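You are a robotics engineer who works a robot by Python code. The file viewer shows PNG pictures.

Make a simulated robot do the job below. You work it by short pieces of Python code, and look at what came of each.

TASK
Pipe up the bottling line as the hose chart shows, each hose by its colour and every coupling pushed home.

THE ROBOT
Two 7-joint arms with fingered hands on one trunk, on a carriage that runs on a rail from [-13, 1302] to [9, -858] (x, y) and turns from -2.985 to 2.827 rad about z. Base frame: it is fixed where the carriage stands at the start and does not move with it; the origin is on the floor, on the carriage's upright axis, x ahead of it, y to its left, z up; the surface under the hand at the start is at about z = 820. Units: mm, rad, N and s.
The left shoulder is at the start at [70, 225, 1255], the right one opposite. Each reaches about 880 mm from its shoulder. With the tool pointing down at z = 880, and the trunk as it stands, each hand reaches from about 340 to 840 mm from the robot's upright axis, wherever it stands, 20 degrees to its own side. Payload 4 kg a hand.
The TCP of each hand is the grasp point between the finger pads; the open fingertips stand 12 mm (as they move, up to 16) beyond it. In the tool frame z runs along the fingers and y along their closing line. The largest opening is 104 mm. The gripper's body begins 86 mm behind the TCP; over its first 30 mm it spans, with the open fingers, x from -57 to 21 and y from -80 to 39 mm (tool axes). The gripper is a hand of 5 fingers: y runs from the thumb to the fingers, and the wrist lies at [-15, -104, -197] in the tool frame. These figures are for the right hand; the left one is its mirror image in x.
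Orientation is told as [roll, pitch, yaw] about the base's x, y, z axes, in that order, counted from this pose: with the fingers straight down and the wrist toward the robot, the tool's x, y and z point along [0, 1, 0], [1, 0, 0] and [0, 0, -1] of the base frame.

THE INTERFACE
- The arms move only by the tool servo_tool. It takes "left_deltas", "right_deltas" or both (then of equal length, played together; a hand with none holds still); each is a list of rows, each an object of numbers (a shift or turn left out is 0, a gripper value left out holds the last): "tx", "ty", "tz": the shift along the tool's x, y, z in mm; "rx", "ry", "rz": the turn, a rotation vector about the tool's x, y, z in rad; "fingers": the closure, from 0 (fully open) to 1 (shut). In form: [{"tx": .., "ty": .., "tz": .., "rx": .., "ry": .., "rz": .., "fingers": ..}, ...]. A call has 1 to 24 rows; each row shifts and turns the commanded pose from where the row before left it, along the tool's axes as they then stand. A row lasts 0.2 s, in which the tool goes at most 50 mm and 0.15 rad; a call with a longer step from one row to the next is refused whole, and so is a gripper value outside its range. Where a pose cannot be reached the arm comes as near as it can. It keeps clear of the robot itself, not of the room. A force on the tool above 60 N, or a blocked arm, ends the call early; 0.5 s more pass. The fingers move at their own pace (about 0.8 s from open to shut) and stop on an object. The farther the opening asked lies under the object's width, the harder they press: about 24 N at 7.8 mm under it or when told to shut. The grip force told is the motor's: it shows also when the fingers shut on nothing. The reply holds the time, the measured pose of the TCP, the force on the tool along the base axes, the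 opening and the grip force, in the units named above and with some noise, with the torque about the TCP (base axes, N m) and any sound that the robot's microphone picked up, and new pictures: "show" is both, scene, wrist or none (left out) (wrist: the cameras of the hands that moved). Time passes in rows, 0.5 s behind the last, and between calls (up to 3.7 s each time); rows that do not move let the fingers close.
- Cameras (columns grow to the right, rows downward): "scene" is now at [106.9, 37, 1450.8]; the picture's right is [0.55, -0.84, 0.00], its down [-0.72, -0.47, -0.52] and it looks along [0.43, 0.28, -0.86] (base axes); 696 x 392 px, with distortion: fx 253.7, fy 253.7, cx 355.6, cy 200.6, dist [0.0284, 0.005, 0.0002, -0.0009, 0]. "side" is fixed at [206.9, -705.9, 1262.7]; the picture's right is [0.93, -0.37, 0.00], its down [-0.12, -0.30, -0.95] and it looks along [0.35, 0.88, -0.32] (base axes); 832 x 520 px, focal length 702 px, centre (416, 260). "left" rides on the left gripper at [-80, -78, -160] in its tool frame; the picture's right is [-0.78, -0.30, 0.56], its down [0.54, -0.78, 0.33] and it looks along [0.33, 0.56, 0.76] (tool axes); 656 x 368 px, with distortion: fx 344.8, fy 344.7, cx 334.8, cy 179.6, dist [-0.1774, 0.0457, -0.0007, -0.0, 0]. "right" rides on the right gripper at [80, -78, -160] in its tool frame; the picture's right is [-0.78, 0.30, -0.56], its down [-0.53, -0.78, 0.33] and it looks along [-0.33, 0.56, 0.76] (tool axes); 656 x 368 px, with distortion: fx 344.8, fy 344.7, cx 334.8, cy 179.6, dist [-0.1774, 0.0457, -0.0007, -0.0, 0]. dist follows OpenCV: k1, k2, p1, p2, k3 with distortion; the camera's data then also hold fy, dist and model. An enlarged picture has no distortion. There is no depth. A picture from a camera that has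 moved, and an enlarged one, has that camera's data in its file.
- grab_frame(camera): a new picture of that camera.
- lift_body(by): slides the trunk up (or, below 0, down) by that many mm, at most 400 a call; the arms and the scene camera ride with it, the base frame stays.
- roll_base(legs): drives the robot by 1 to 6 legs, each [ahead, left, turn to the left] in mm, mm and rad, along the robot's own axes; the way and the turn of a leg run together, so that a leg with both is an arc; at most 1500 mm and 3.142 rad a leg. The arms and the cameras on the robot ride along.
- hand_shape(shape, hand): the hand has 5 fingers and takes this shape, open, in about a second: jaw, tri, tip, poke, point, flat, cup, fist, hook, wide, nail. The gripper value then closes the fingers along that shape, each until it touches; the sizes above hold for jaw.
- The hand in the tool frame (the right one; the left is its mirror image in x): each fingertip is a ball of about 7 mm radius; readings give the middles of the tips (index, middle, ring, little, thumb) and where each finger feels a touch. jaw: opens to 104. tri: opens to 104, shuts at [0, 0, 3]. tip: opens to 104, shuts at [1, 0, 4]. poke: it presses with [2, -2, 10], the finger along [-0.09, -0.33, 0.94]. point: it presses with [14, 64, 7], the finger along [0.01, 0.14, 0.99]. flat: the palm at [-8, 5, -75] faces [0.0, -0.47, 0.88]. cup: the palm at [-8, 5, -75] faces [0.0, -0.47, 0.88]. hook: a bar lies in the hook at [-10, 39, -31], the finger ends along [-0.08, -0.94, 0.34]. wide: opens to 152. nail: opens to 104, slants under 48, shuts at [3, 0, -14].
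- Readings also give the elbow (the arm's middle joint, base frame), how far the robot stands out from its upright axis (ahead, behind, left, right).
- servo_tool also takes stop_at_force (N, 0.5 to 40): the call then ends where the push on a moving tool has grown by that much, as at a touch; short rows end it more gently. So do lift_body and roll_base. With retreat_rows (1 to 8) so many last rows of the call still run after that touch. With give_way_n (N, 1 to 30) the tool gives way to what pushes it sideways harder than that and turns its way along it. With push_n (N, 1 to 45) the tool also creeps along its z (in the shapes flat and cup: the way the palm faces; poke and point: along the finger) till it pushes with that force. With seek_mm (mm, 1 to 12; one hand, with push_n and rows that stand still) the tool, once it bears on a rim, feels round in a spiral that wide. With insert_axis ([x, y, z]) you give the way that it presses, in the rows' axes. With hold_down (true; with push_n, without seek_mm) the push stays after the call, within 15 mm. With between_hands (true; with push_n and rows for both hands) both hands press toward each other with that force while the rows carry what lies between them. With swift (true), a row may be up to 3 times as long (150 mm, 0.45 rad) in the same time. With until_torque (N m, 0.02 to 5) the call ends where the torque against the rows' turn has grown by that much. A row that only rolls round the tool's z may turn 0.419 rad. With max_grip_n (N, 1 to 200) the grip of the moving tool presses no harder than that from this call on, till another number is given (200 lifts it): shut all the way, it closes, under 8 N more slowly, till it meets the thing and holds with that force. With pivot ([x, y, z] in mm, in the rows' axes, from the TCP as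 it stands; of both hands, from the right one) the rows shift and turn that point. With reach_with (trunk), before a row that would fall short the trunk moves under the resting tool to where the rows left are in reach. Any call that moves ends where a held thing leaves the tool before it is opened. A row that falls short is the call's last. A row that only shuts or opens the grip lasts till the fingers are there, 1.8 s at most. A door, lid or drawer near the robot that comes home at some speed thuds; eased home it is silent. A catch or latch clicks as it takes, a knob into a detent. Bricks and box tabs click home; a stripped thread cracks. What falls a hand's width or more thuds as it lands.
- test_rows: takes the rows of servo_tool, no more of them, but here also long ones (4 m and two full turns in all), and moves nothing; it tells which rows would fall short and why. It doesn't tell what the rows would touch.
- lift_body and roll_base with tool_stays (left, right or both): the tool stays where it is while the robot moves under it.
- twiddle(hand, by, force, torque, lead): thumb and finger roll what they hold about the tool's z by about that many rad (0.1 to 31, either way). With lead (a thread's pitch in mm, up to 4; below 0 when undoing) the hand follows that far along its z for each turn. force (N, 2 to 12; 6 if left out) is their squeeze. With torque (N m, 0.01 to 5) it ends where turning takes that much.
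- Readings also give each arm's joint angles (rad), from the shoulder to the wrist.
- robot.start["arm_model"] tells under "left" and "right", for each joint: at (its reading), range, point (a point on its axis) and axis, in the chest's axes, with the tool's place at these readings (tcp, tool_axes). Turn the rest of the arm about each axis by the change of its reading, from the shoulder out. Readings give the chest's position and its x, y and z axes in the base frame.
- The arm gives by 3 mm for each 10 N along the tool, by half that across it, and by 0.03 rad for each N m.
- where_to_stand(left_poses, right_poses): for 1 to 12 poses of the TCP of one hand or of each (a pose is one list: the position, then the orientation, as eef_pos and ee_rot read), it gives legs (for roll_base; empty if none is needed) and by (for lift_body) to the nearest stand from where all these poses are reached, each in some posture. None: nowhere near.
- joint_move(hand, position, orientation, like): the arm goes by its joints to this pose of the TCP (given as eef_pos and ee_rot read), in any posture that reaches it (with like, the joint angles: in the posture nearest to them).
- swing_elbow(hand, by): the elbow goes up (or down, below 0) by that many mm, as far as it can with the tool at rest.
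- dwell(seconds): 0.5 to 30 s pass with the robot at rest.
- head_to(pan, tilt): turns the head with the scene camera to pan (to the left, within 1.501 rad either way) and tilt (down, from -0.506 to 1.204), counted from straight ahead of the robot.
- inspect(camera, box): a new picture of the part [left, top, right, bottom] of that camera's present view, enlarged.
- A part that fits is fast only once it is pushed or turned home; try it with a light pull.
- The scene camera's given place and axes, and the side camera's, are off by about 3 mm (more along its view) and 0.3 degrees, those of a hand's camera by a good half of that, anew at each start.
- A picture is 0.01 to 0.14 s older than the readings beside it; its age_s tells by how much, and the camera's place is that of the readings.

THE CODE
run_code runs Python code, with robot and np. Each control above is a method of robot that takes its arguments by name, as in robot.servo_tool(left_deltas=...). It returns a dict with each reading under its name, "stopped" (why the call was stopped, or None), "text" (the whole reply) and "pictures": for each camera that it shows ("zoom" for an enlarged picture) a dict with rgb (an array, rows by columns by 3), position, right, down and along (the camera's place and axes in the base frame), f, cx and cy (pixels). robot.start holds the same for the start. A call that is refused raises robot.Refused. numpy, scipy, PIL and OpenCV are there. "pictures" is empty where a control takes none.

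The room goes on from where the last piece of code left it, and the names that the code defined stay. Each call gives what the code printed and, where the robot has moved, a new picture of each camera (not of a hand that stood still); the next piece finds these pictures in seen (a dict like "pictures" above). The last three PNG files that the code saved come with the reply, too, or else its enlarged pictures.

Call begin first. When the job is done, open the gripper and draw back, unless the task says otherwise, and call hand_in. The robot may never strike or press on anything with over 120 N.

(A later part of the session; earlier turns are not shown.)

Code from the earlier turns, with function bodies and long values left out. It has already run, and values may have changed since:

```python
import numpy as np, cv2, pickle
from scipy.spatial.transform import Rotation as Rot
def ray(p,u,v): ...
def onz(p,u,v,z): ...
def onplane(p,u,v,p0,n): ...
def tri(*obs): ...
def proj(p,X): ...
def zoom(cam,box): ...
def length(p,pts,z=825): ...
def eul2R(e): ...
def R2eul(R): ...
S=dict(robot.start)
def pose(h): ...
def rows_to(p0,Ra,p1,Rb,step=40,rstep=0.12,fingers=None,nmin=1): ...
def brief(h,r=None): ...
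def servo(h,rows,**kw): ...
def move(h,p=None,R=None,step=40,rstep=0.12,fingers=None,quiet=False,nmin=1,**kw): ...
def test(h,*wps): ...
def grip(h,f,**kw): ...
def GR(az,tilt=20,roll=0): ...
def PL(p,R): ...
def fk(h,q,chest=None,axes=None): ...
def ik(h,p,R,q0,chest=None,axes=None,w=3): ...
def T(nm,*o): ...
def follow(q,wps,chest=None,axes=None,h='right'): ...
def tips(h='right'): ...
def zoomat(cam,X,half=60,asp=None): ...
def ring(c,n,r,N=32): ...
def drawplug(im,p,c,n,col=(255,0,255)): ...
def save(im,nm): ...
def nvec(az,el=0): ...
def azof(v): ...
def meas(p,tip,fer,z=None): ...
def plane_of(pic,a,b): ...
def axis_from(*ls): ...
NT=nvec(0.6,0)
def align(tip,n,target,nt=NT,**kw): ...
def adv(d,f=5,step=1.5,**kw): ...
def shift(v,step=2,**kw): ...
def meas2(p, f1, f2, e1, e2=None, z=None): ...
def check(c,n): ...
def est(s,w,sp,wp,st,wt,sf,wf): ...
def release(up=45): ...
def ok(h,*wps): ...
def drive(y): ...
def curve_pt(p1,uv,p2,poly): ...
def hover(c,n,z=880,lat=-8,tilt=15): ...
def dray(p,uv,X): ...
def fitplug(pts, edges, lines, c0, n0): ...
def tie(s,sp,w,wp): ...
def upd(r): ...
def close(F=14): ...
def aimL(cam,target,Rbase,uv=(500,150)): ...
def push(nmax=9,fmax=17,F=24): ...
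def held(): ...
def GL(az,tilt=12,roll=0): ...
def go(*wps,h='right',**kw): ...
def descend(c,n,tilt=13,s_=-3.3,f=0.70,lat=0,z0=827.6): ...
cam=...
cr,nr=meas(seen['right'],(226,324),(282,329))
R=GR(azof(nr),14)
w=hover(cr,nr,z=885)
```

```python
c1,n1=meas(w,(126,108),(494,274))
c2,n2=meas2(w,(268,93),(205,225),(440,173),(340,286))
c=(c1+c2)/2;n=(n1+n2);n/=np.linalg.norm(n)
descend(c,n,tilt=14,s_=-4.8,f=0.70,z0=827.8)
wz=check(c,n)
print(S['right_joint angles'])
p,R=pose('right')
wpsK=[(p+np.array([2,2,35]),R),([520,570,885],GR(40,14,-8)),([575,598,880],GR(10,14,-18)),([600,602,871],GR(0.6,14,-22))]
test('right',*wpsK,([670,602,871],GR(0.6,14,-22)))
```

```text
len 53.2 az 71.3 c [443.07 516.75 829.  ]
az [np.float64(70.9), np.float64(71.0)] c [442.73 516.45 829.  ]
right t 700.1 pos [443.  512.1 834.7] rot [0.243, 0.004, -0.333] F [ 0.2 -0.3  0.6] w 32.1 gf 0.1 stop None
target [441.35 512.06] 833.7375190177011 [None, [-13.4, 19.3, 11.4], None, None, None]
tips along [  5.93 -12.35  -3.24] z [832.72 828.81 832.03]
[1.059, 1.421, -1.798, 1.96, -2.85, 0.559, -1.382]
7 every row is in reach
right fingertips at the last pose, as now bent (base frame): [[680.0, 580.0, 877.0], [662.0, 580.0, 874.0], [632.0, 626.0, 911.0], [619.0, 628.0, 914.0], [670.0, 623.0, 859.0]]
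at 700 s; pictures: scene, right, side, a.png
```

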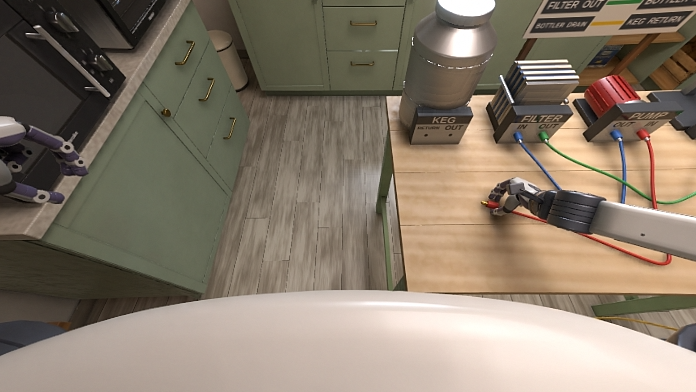

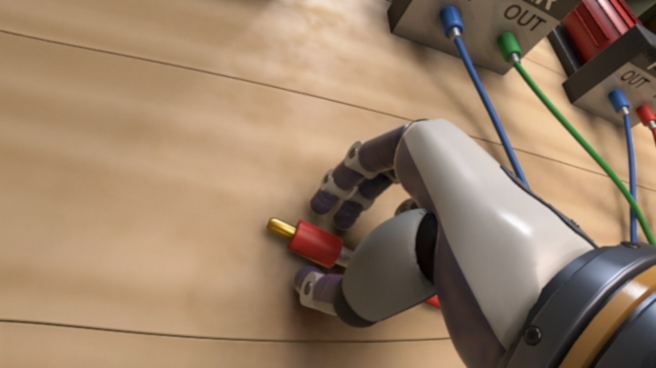

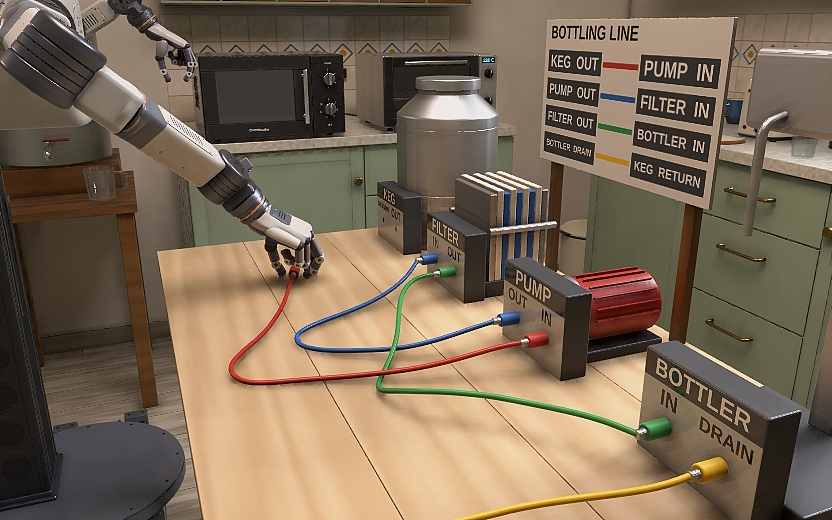

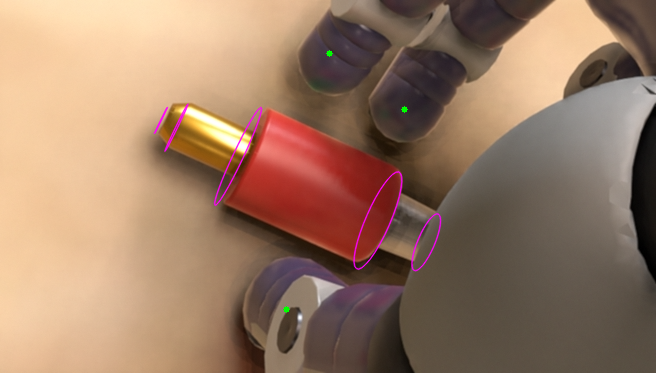

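```python
shift(-1.5*n)
close(14)
p,R=pose('right')
wpsK=[(p+np.array([2,2,35]),R),([520,570,885],GR(40,14,-8)),([575,598,880],GR(10,14,-18)),([600,603,871],GR(0.6,14,-22))]
def carry(wps,step=30,rstep=0.13,**kw):
    ok('right',*wps)
    pa,Ra=pose('right');rows=[]
    for q,Q in wps:
        q=np.array(q,float);rows+=rows_to(pa,Ra,q,Q,step=step,rstep=rstep);pa,Ra=q,Q
    for i in range(0,len(rows),24):
        r=servo('right',rows[i:i+24],**kw);brief('right');held()
        if r['stopped']: raise RuntimeError(r['stopped'])
carry(wpsK,step=20)
s=zoom('side',[330,190,450,265]);w=zoom('right',[160,150,360,280])
save(s['rgb'],'a.png');save(w['rgb'],'b.png');print(S.get('right_touch'))
```

```text
right t 700.9 pos [443.4 511.9 834.4] rot [0.241, 0.002, -0.333] F [-0.1  0.3  1.3] w 32.1 gf 0.0 stop None
right t 703.0 pos [442.8 511.2 834.9] rot [0.241, 0.004, -0.333] F [-0.1 -0.3  2.7] w 12.6 gf 14.2 stop None
[[9.3, 8.5, 4.5], [-8.7, 7.9, 4.8], None, None, [0.0, -10.4, 4.3]] [[8.8, 12.2, 4.3], [-8.0, 13.6, 3.4], [-25.5, -6.7, -63.4], [-36.6, -7.4, -68.7], [1.0, -15.9, 3.4]]
right t 706.2 pos [599.2 602.5 869.2] rot [0.248, -0.376, -1.562] F [ 0.4  0.3 -0.5] w 11.1 gf 9.7 stop None
[[8.1, 6.9, 6.4], [-7.9, 8.6, 5.3], None, None, [0.1, -10.7, 4.9]]
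at 707 s; pictures: scene, right, side, a.png, b.png
```

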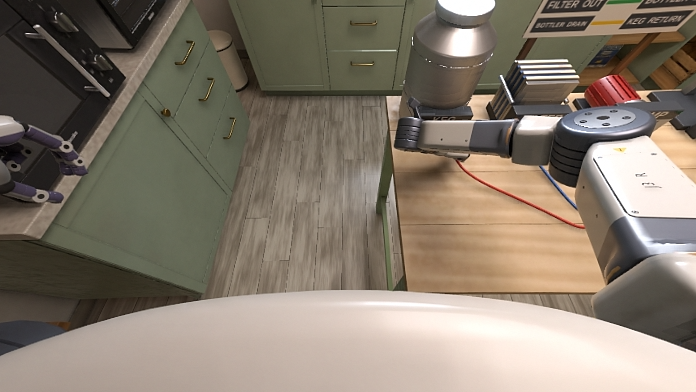

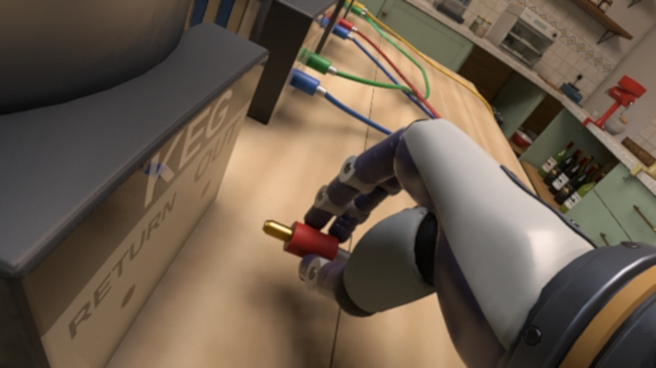

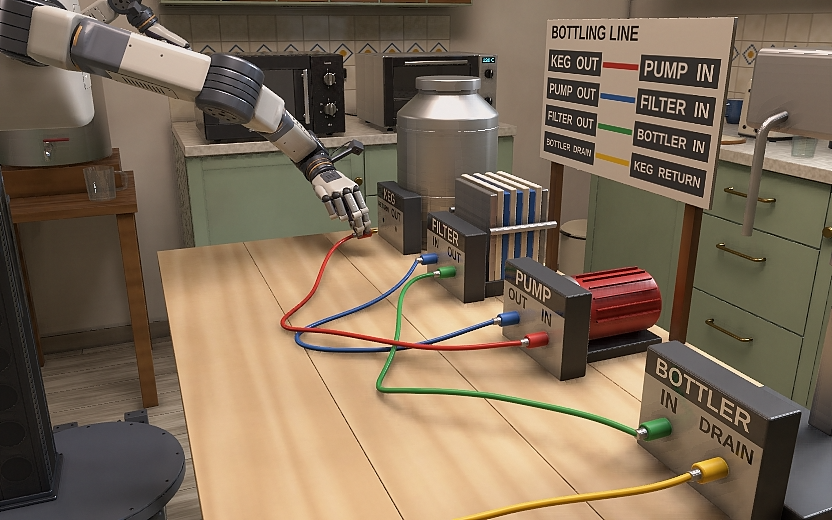

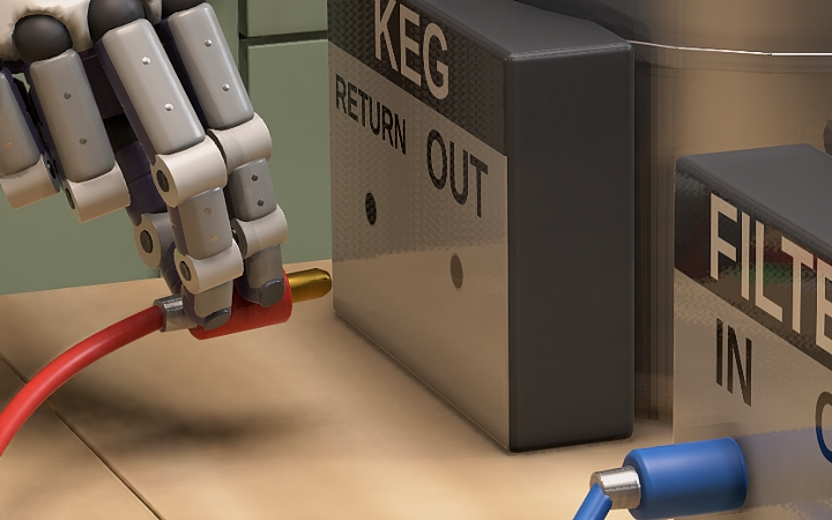

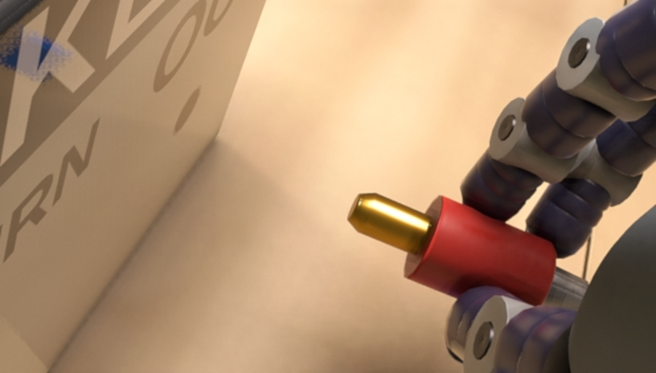

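```python
s2,po=tie(s,(457,271),w,(187,108))
p,R=pose('right')
tip,n=fitplug([(w,(354,207),0),(w,(423,235),15),(s2,(160,316),53),(s2,(330,281),0)],[(w,(455,201),9.4),(w,(548,241),9.4),(w,(415,281),9.4),(w,(450,296),9.4),(s2,(200,339),9.4),(s2,(285,322),9.4)],[],p+33*NT,NT)
print('tip in tool',R.T@(tip-p),'gap',po-tip)
assert abs(azof(n))<15 and abs(n[2])<0.3
align(tip,n,po-18*NT,step=8);held()
s=zoom('side',[330,190,450,265]);w=zoom('right',[220,170,360,270])
save(s['rgb'],'a.png');save(w['rgb'],'b.png');print(S.get('right_touch'),proj(w,po[None]))
p,R=pose('right');cam=p+R@np.array([80,-78,-160])+35*NT;print('cam at end',cam,np.hypot(cam[0]-808,cam[1]-640)-108)
```

```text
shift [-1.99  0.42 -0.97] port [674.37 597.91 864.61]
fit [635.66 602.5  864.36   5.32   3.49] res [ 0.01 -0.25  0.24  0.36  0.   -0.04  0.21  0.04  0.33 -0.61  0.19 -0.03 -0.35 -0.01 -0.29 -0.24 -0.26 -0.16]
tip in tool [34.21 -1.48 13.43] gap [38.71 -4.59  0.25]
STOPPED stopped in row 1 (right hand): the held thing left the tool; the commanded pose is now the measured one
right t 708.4 pos [599.  602.2 869.1] rot [0.247, -0.375, -1.563] F [-0.5  0.3 -0.4] w 0.2 gf 13.7 stop stopped in row 1 (right hand): the held thing left the tool; the commanded pose is now the measured one
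Traceback (most recent call last):
  File "code142", line 6, in <module>
    align(tip,n,po-18*NT,step=8);held()
                                 ~~~~^^
  File "code80", line 4, in held
    if S['right_gripper_width']<3 or t is None or t[4] is None or (S.get('stopped') and 'right hand): the held thing left' in S['stopped']): raise RuntimeError('plug lost')
                                                                                                                                             ^^^^^^^^^^^^^^^^^^^^^^^^^^^^^^^
RuntimeError: plug lost
at 708 s; pictures: scene, right, side
```

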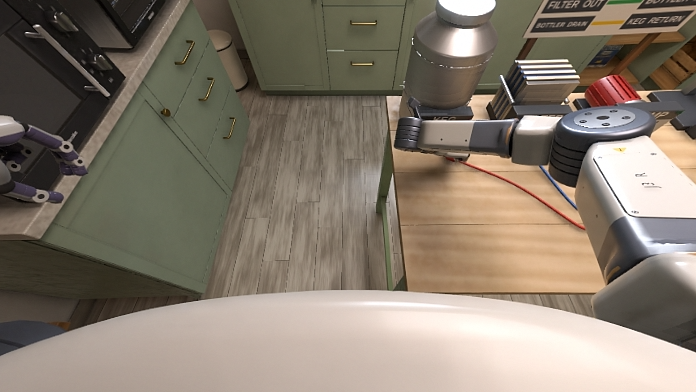

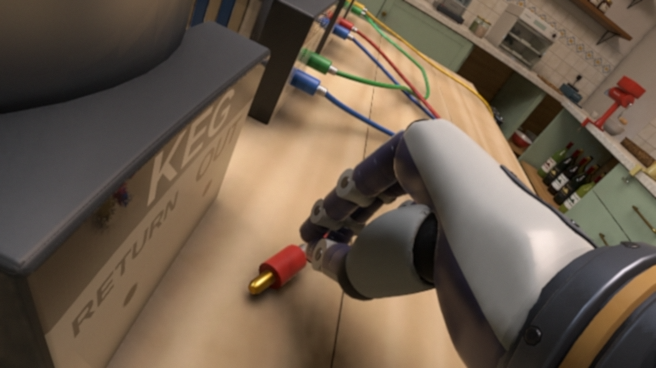

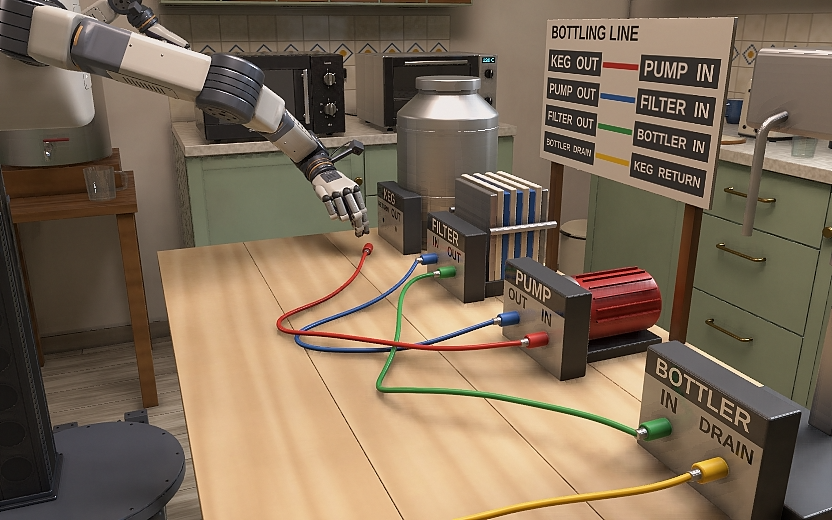

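```python
poK=po.copy()
cr,nr=meas(seen['right'],(251,291),(306,249))
p,R=pose('right')
go((p+np.array([-10,0,30]),R),step=15)
grip('right',0.4);grip('right',0.70)
w=hover(cr,nr,z=885)
save(w['rgb'],'a.png')
print(S['right_joint angles'])
```

```text
len 54.3 az 64.2 c [613.49 595.09 829.  ]
right t 709.5 pos [589.6 602.5 898.9] rot [0.249, -0.375, -1.562] F [ 0.1 -0.2  0.4] w 0.2 gf 13.9 stop None
right t 714.5 pos [601.8 591.2 885.7] rot [0.261, -0.004, -0.45] F [-0.3 -0.3  0. ] w 28.6 gf 0.0 stop None
[1.606, 0.944, -2.175, 1.695, -2.487, 0.707, -1.257]
at 715 s; pictures: scene, right, side, a.png
```

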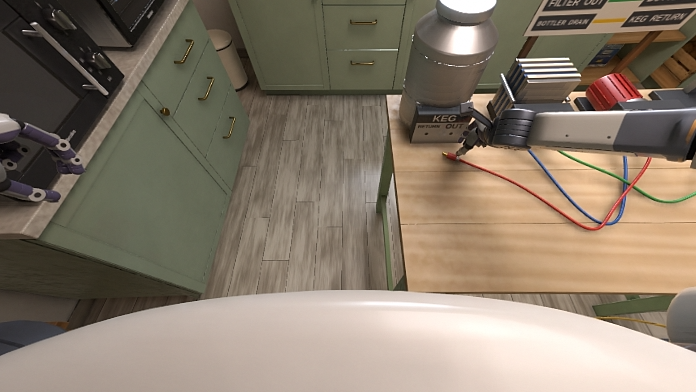

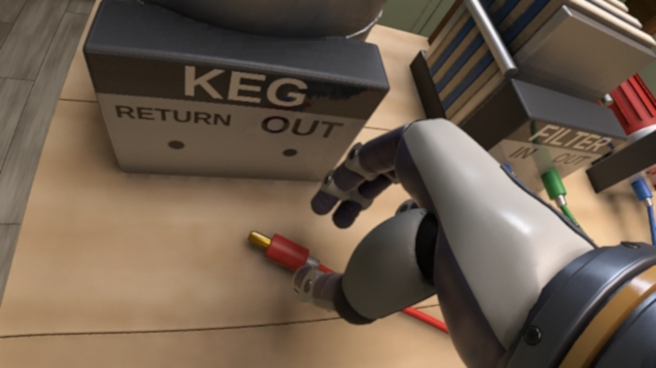

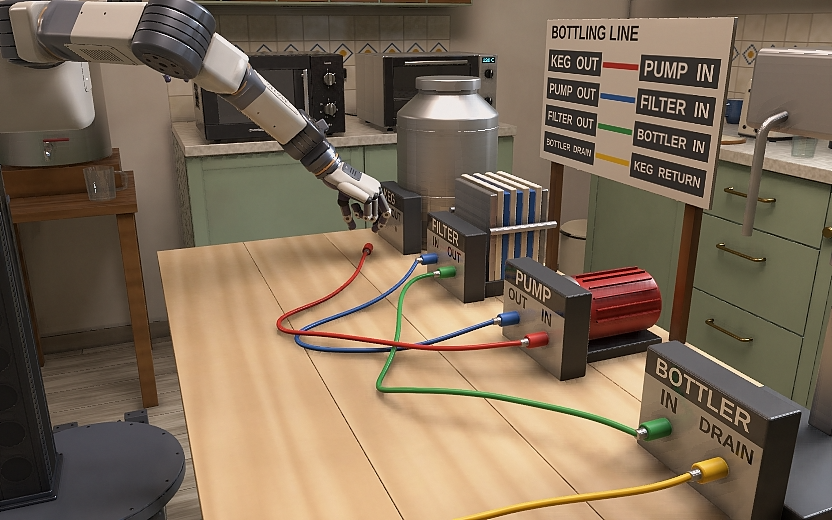

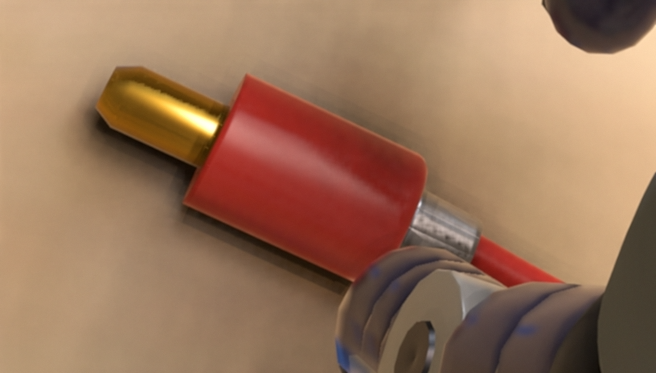

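```python
c1,n1=meas(w,(105,88),(470,254))
c2,n2=meas2(w,(246,74),(183,203),(418,154),(340,273))
c=(c1+c2)/2;n=(n1+n2);n/=np.linalg.norm(n)
descend(c,n,tilt=12,s_=-1.5,f=0.70,z0=827.6)
wz=check(c,n)
print(S['right_joint angles'])
p,R=pose('right')
KR=GR(0.6,12,-17)
wpsK=[(p+np.array([-4,0,22]),R),([606,600,868],GR(30,12,-8)),([612,600,870],KR)]
test('right',*wpsK,([665,600,870],KR))
```

```text
len 53.7 az 63.6 c [613.53 598.55 829.  ]
az [np.float64(63.4), np.float64(63.8)] c [613.34 598.37 829.  ]
right t 718.0 pos [613.2 595.3 833.4] rot [0.213, 0.002, -0.469] F [-1.3 -0.7  1.9] w 28.7 gf 0.0 stop None
target [612.77 597.12] 833.2798397748861 [None, [-13.5, 20.6, 11.7], None, None, None]
tips along [  4.73 -10.54  -1.89] z [831.06 827.86 830.46]
[1.484, 0.834, -2.157, 1.555, -2.532, 0.702, -1.201]
6 every row is in reach
right fingertips at the last pose, as now bent (base frame): [[674.0, 579.0, 874.0], [657.0, 578.0, 871.0], [629.0, 622.0, 914.0], [617.0, 624.0, 918.0], [665.0, 623.0, 860.0]]
at 718 s; pictures: scene, right, side, a.png
```

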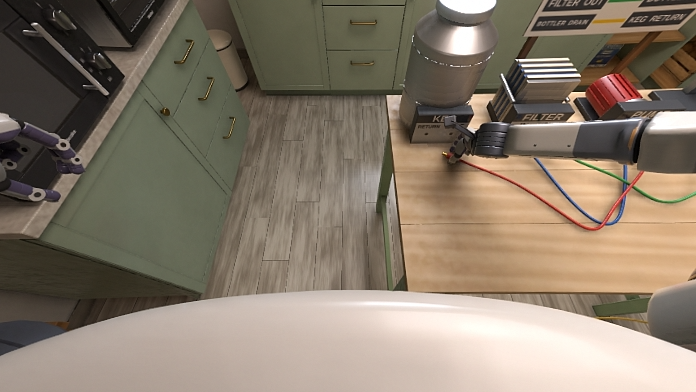

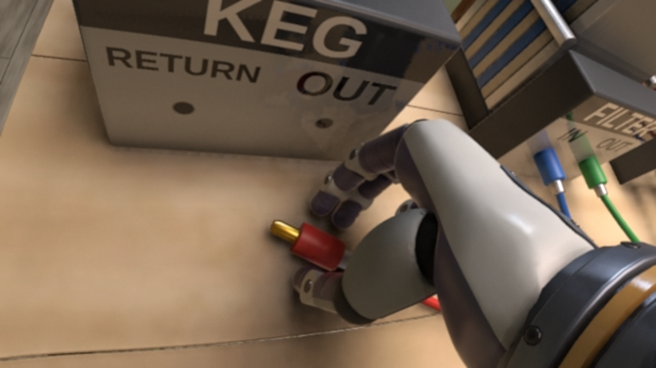

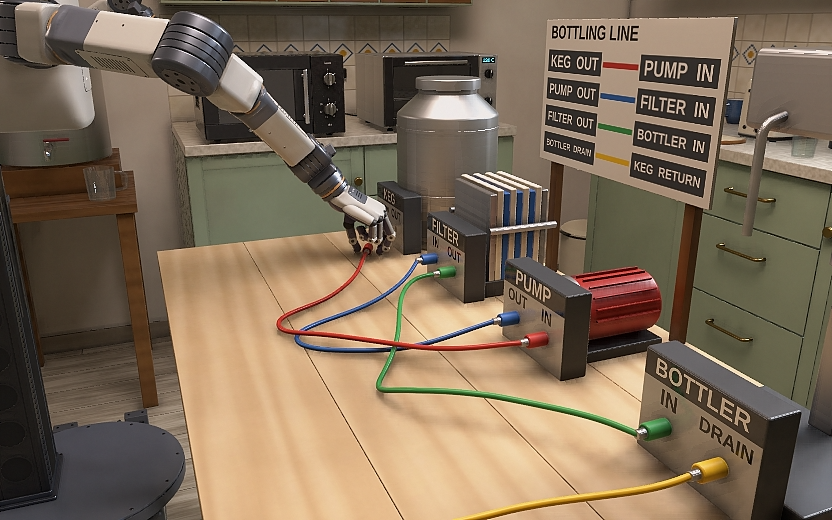

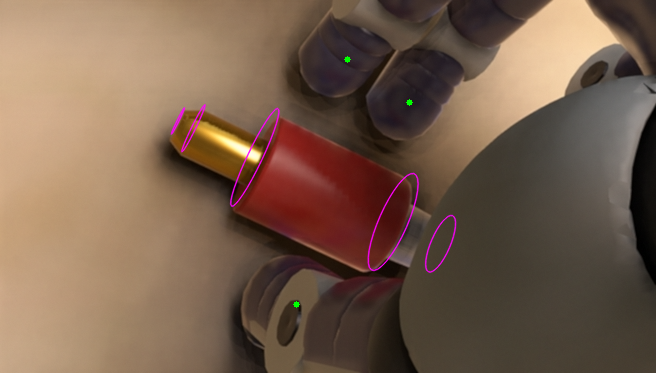

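```python
p,R=pose('right')
shift(1.2*n-0.8*R[:,1])
close(12)
p,R=pose('right')
wpsK=[(p+np.array([-4,0,22]),R),([612,600,868],GR(30,12,-8)),([619,599,870],KR)]
carry(wpsK,step=15,rstep=0.145)
s=zoom('side',[330,190,450,265]);w=zoom('right',[200,160,360,270])
save(s['rgb'],'a.png');save(w['rgb'],'b.png');print(S.get('right_touch'),proj(w,poK[None]))
```

```text
right t 718.4 pos [613.2 595.8 833.3] rot [0.213, 0.002, -0.469] F [ 0.3 -1.1  1.9] w 28.7 gf 0.0 stop None
right t 720.2 pos [613.  598.4 832.9] rot [0.213, 0.004, -0.469] F [ 0.  -0.1  0.6] w 13.8 gf 11.7 stop None
[[9.5, 7.8, 5.1], [-9.3, 9.8, 2.4], None, None, [-0.2, -10.2, 3.5]] [[8.8, 12.4, 4.5], [-8.6, 15.1, 3.5], [-24.7, -7.5, -63.0], [-36.5, -7.0, -68.0], [-0.1, -15.1, 2.5]]
right t 722.9 pos [619.7 598.1 869.4] rot [0.209, -0.297, -1.559] F [ 0.6 -0.2  0.4] w 14.5 gf 11.6 stop None
[[7.2, 7.4, 4.9], [-9.8, 9.8, 3.2], None, None, [-0.3, -9.6, 4.0]] [179.68 157.68]
at 723 s; pictures: scene, right, side, a.png, b.png
```

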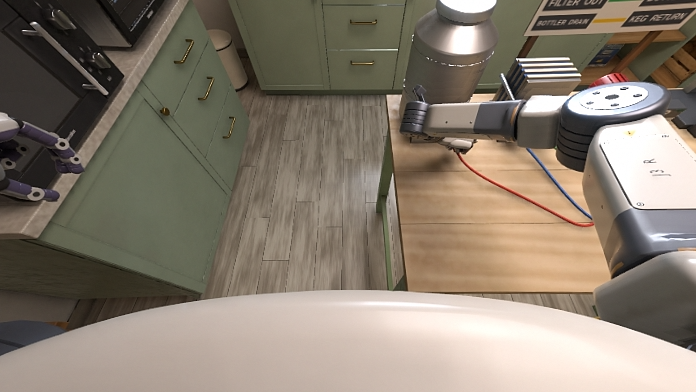

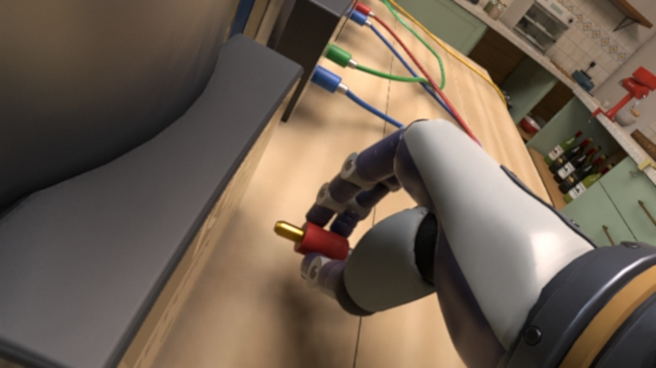

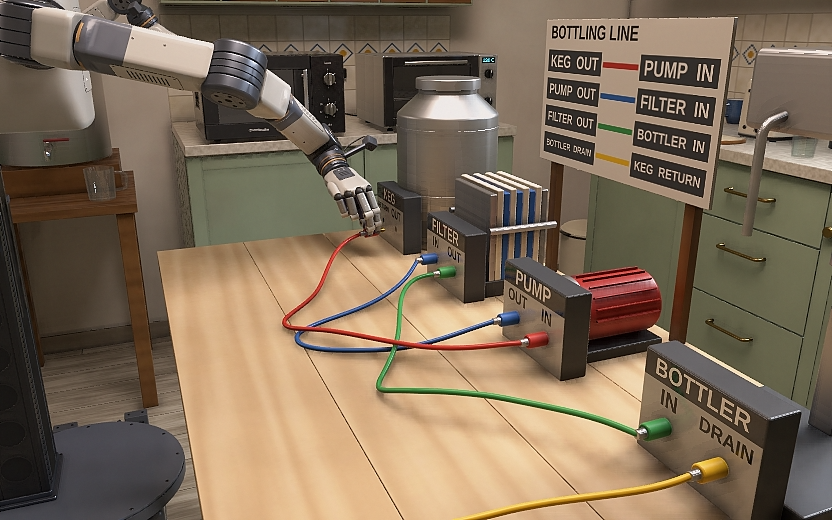

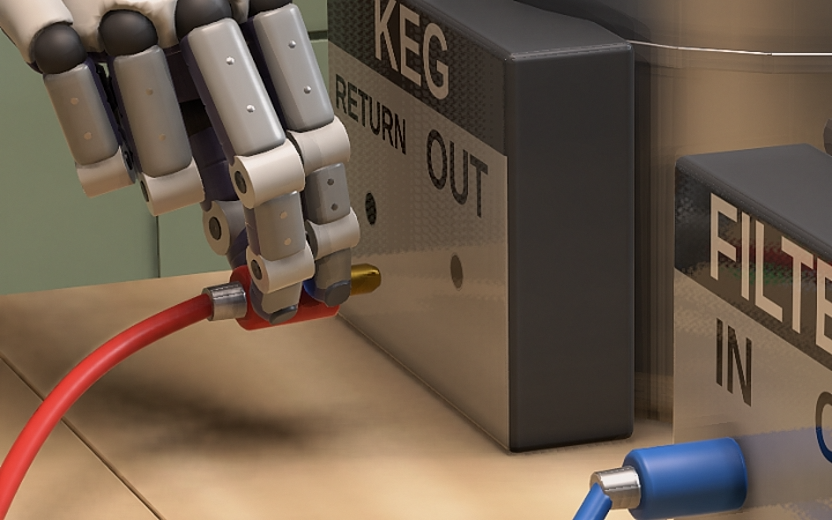

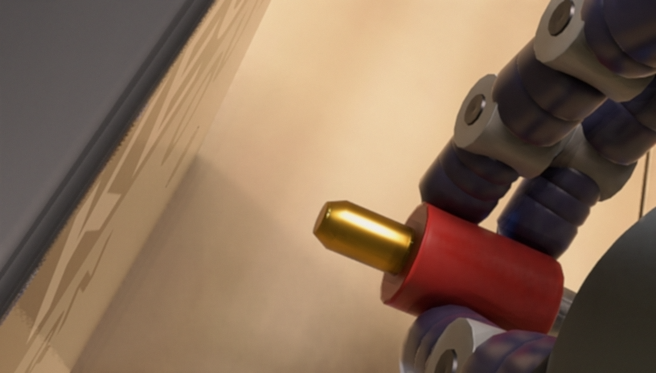

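```python
s2,po=tie(s,(457,271),w,(188,149))
print('diff to earlier',po-poK)
p,R=pose('right')
tip,n=fitplug([(w,(321,218),0),(w,(404,253),15),(s2,(208,304),53),(s2,(379,276),0)],[(w,(440,209),9.4),(w,(552,258),9.4),(w,(392,307),9.4),(w,(415,317),9.4),(s2,(250,330),9.4),(s2,(335,316),9.4)],[],p+33*NT,NT)
print('tip in tool',R.T@(tip-p),'gap',po-tip)
assert abs(azof(n))<12 and abs(n[2])<0.2 and np.abs((po-tip)[1:]).max()<6 and np.linalg.norm(po-poK)<3
ax=np.cross(n,NT);Q=Rot.from_rotvec(ax).as_matrix();pe=po+11*NT-Q@(tip-p);cam=pe+Q@R@np.array([80,-78,-160]);clr=np.hypot(cam[0]-808,cam[1]-640)-108;print('cam clearance',clr)
align(tip,n,po-4*NT,step=6);held()
r=adv(10,f=6,step=1.6);held()
s=zoom('side',[330,190,450,265]);save(s['rgb'],'a.png')
```

```text
shift [-1.86  0.5  -0.58] port [673.88 596.26 865.52]
diff to earlier [-0.49 -1.65  0.91]
fit [649.2  597.1  866.18   4.46   1.59] res [-0.06 -0.25  0.22  0.36 -0.11  0.02  0.29 -0.07  0.07 -0.58  0.15 -0.16 -0.22  0.06 -0.26 -0.23  0.02  0.01]
tip in tool [28.12  0.34  9.51] gap [24.69 -0.84 -0.66]
cam clearance 18.518979746908343
right t 728.4 pos [639.9 600.  870.2] rot [0.178, -0.301, -1.613] F [-0.2 -0.9 -0.1] w 13.9 gf 8.2 stop None
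right t 730.3 pos [647.9 599.8 869.3] rot [0.174, -0.302, -1.615] F [-5.5 -1.2 -0.9] w 13.0 gf 11.7 stop None
['right_moment: [-0.01, 0.04, -0.01]'] [[8.1, 8.2, 5.2], [-11.1, 9.5, 8.2], None, None, [-0.1, -9.2, 3.9]]
at 730 s; pictures: scene, right, side, a.png
```

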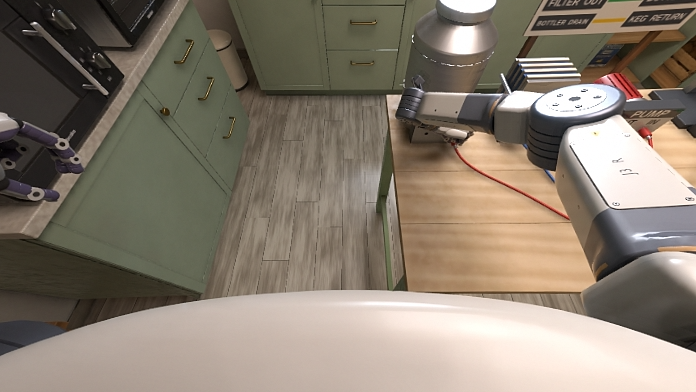

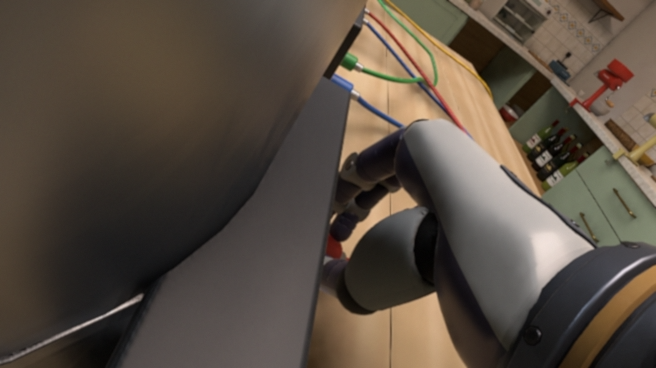

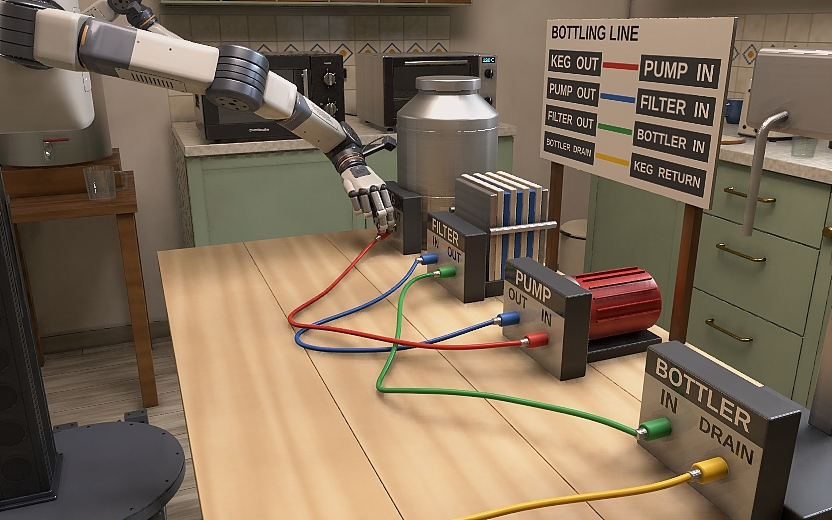

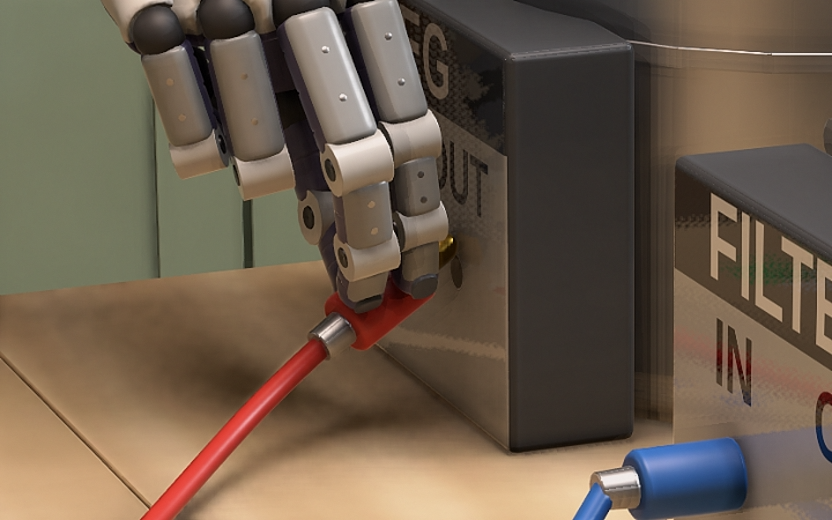

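```python
p,R=pose('right')
r=move('right',p+np.array([-45,0,-8]),GR(5,12,-10),step=15)
print(S.get('right_touch'))
r=move('right',[590,598,843],GR(35,12,0),step=12,rstep=0.14,stop_at_force=5)
print(S.get('right_touch'))
s=zoom('side',[330,190,450,265]);save(s['rgb'],'a.png')
```

```text
STOPPED stopped in row 3 (right hand): the held thing left the tool; the commanded pose is now the measured one
right t 731.3 pos [635.1 600.3 867.6] rot [0.19, -0.251, -1.563] F [ 0.2  0.3 -0.6] w 0.6 gf 0.4 stop stopped in row 3 (right hand): the held thing left the tool; the commanded pose is now the measured one
None
right t 733.9 pos [588.3 598.5 842.2] rot [0.209, 0.001, -0.959] F [0.4 0.  0.1] w 0.2 gf 12.1 stop None
None
at 734 s; pictures: scene, right, side, a.png
```

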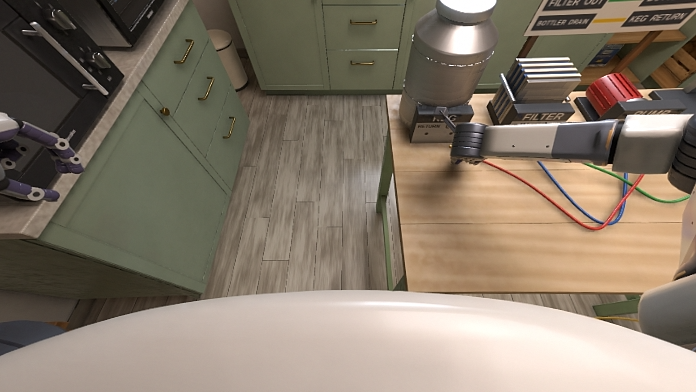

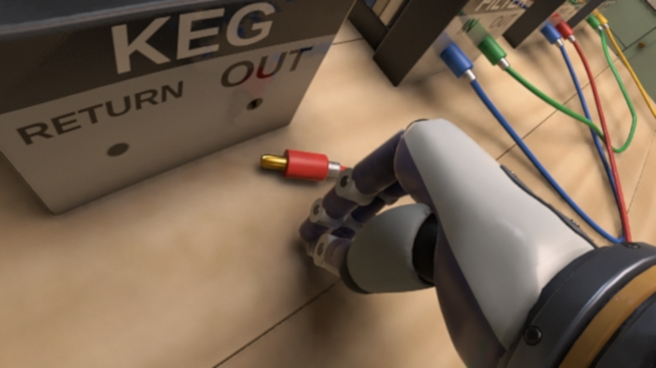

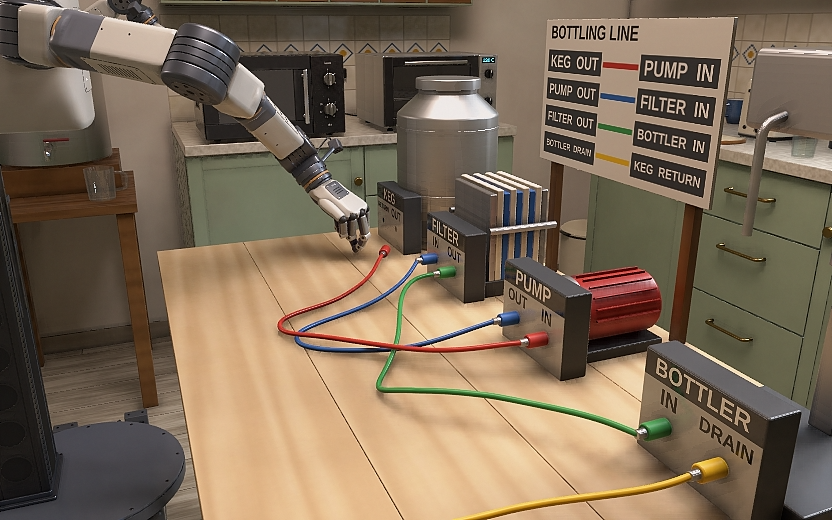

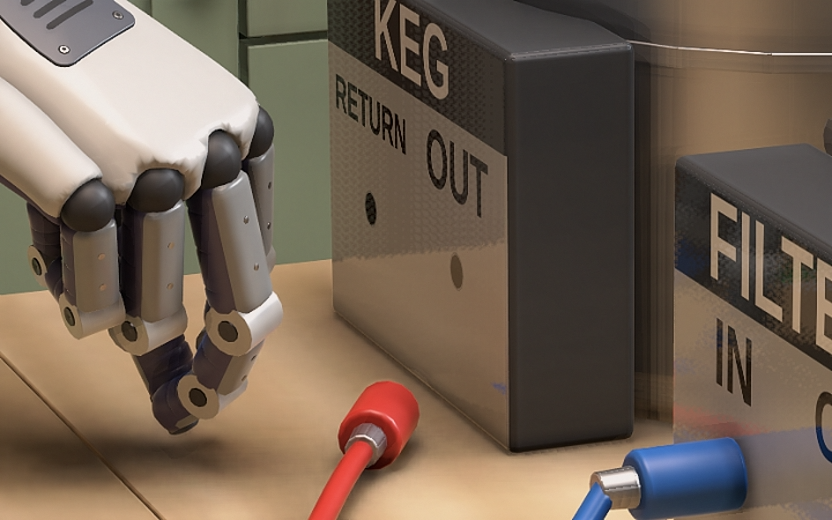

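```python
cr,nr=meas(seen['right'],(261,161),(341,171))
p,R=pose('right')
go((p+np.array([-5,0,40]),R),step=15)
grip('right',0.4);grip('right',0.70)
Rh=GR(azof(nr),10);ph=cr-52*nr
go(([ph[0],ph[1],880],Rh),step=20)
w=zoom('right',[200,150,400,300]);save(drawplug(w['rgb'].copy(),w,cr,nr),'a.png')
```

```text
len 54.4 az 58.7 c [638.53 573.88 829.  ]
right t 734.9 pos [583.2 598.7 883.7] rot [0.208, 0.003, -0.962] F [-0.2  0.3  0.1] w 0.2 gf 11.9 stop None
right t 738.7 pos [611.8 529.2 880. ] rot [0.179, -0.003, -0.549] F [-0.2  0.9  0. ] w 31.8 gf 0.0 stop None
at 739 s; pictures: scene, right, side, a.png
```

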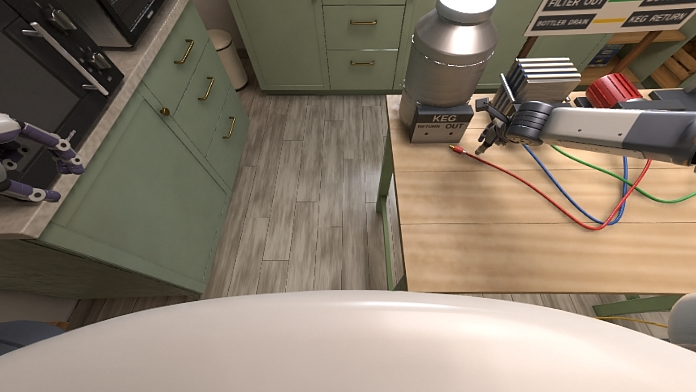

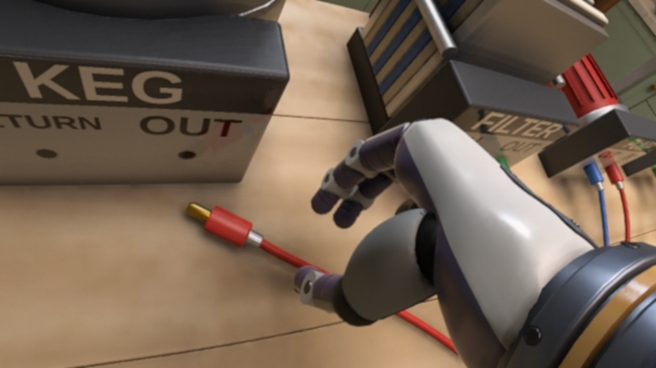

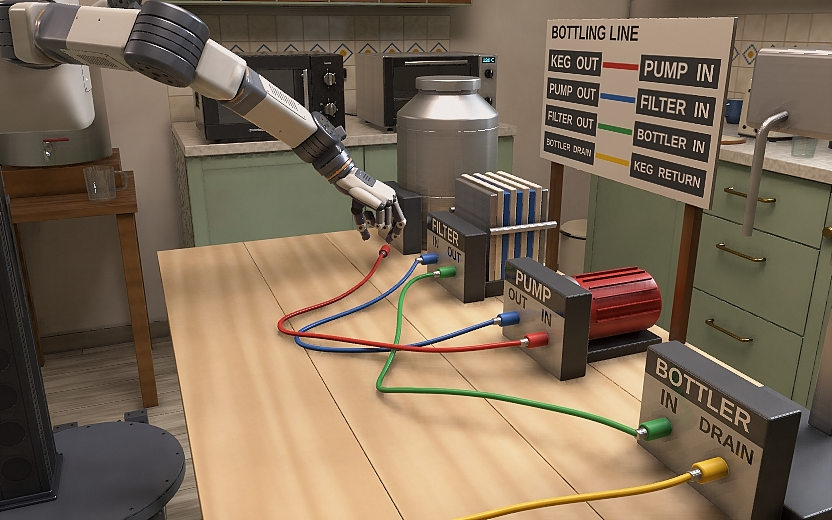

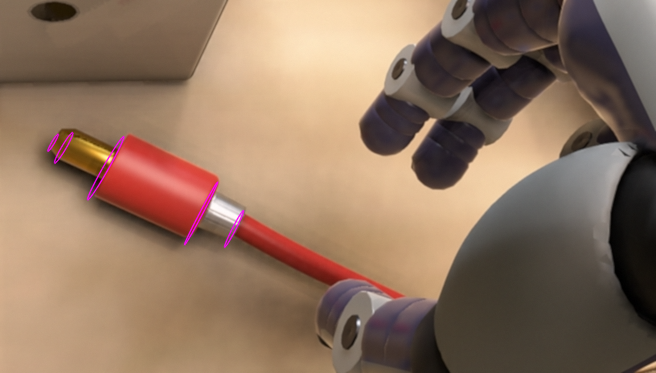

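```python
move('right',[ph[0]-1,ph[1]+1,846],Rh,step=12,stop_at_force=4)
move('right',[ph[0]-1,ph[1]+1,833.8],Rh,step=4,stop_at_force=4)
grip('right',1.0,max_grip_n=6);brief('right');print(S.get('right_touch'))
p,R=pose('right')
move('right',p+np.array([-48,22,1.5]),R,step=8)
grip('right',0.70);robot.dwell(seconds=1)
p,R=pose('right')
go((p+np.array([0,0,50]),R),step=15)
w=zoom('right',[160,150,400,300]);save(w['rgb'],'a.png')
```

```text
right t 740.6 pos [608.8 530.1 844.3] rot [0.164, -0.001, -0.55] F [ 0.  -0.2  0.2] w 31.8 gf 0.2 stop None
right t 741.5 pos [611.  530.8 834.6] rot [0.174, 0.005, -0.541] F [0.7 0.9 0. ] w 31.8 gf 0.0 stop None
right t 743.2 pos [610.8 531.2 835.9] rot [0.174, 0.003, -0.541] F [ 0.9 -1.   2. ] w 0.3 gf 3.2 stop None
[None, [-12.6, 4.5, 14.5], None, None, None]
right t 745.2 pos [563.3 552.3 837. ] rot [0.174, 0.003, -0.541] F [ 0.6 -1.2  1.1] w 0.3 gf 6.4 stop None
right t 749.2 pos [564.8 551.4 884.8] rot [0.174, 0.004, -0.541] F [0.3 0.6 0. ] w 32.1 gf 0.0 stop None
at 749 s; pictures: scene, right, side, a.png
```

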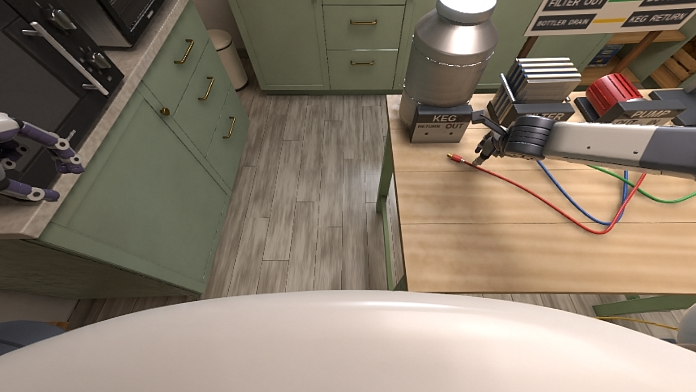

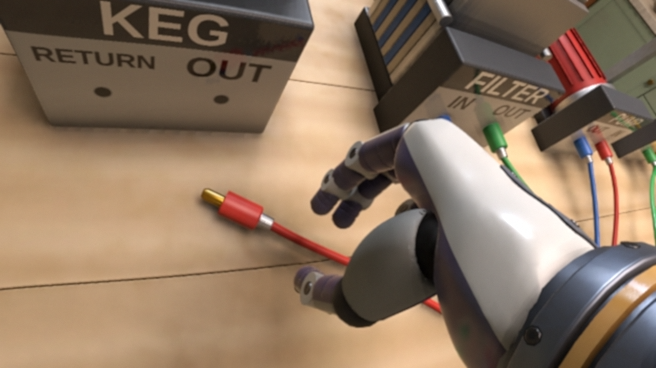

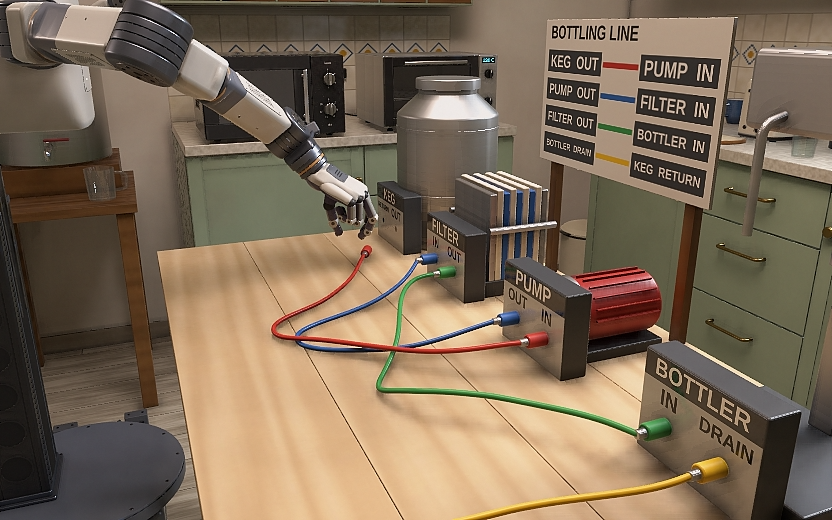

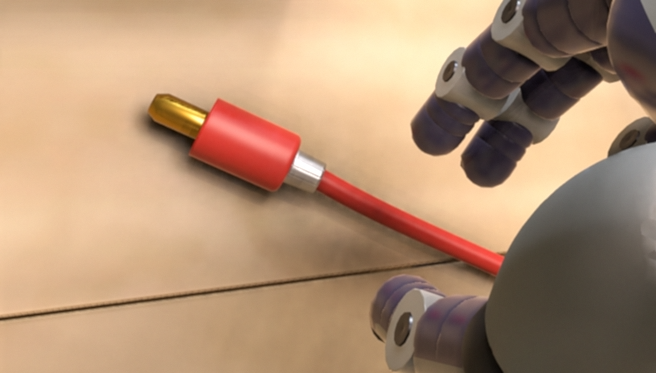

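```python
cr,nr=meas(w,(152,104),(318,181))
w=hover(cr,nr,z=885)
save(w['rgb'],'a.png')
```

```text
len 52.8 az 60.4 c [604.19 583.86 829.  ]
right t 750.0 pos [593.7 580.2 886.3] rot [0.265, -0.007, -0.52] F [-0.2 -0.8  0.1] w 32.1 gf 0.1 stop None
at 750 s; pictures: scene, right, side, a.png
```

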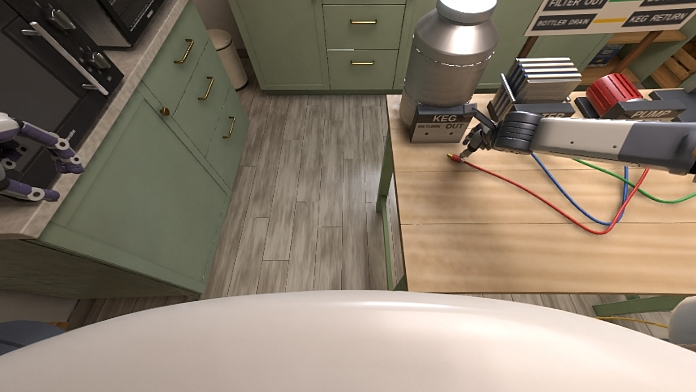

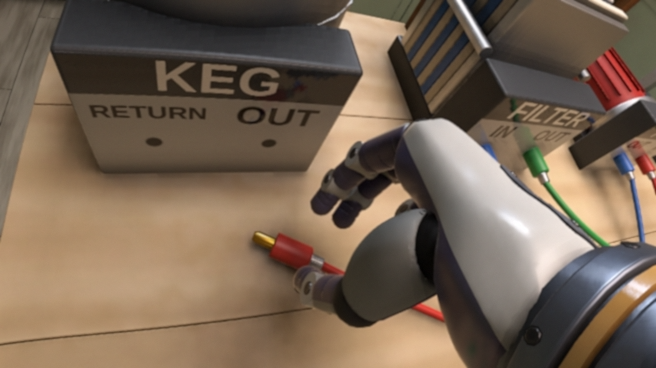

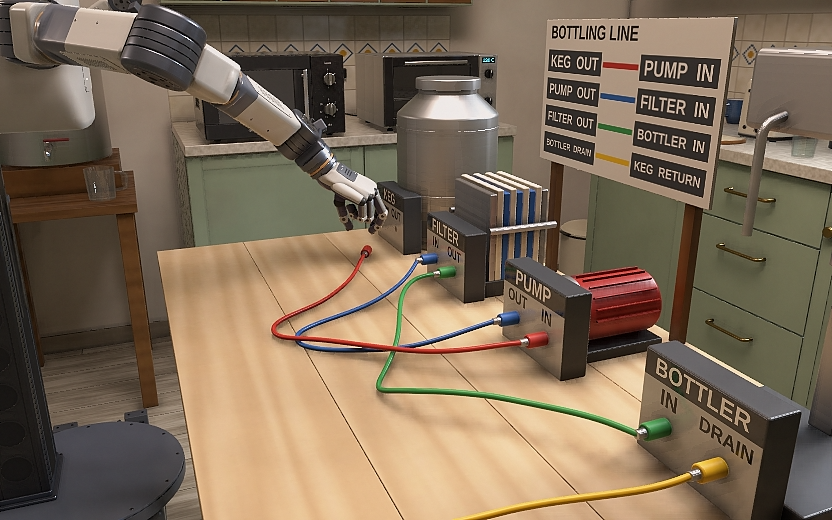

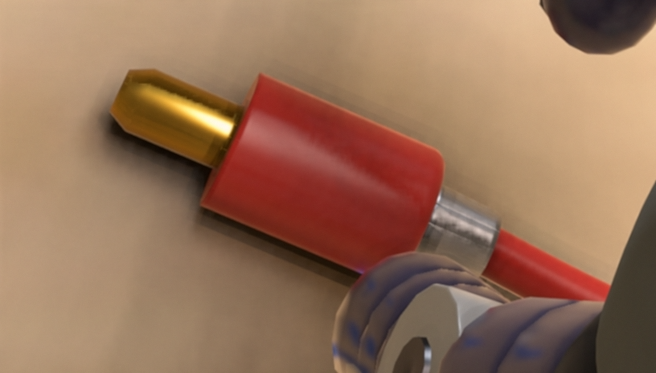

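```python
c1,n1=meas(w,(120,90),(489,248))
c2,n2=meas2(w,(260,73),(200,205),(436,149),(350,268))
c=(c1+c2)/2;n=(n1+n2);n/=np.linalg.norm(n)
descend(c,n,tilt=16,s_=-1.0,f=0.70,z0=827.6)
wz=check(c,n)
```

```text
len 53.2 az 60.9 c [604.65 584.89 829.  ]
az [np.float64(61.0), np.float64(61.0)] c [604.33 584.73 829.  ]
right t 753.2 pos [604.5 584.8 834.8] rot [0.275, 0.001, -0.514] F [-0.2  0.  -0.1] w 32.1 gf 0.0 stop None
target [604.   583.94] 833.7879643081978 None
tips along [ 9.5  -7.49  1.75] z [833.66 828.66 831.43]
at 753 s; pictures: scene, right, side, a.png
```

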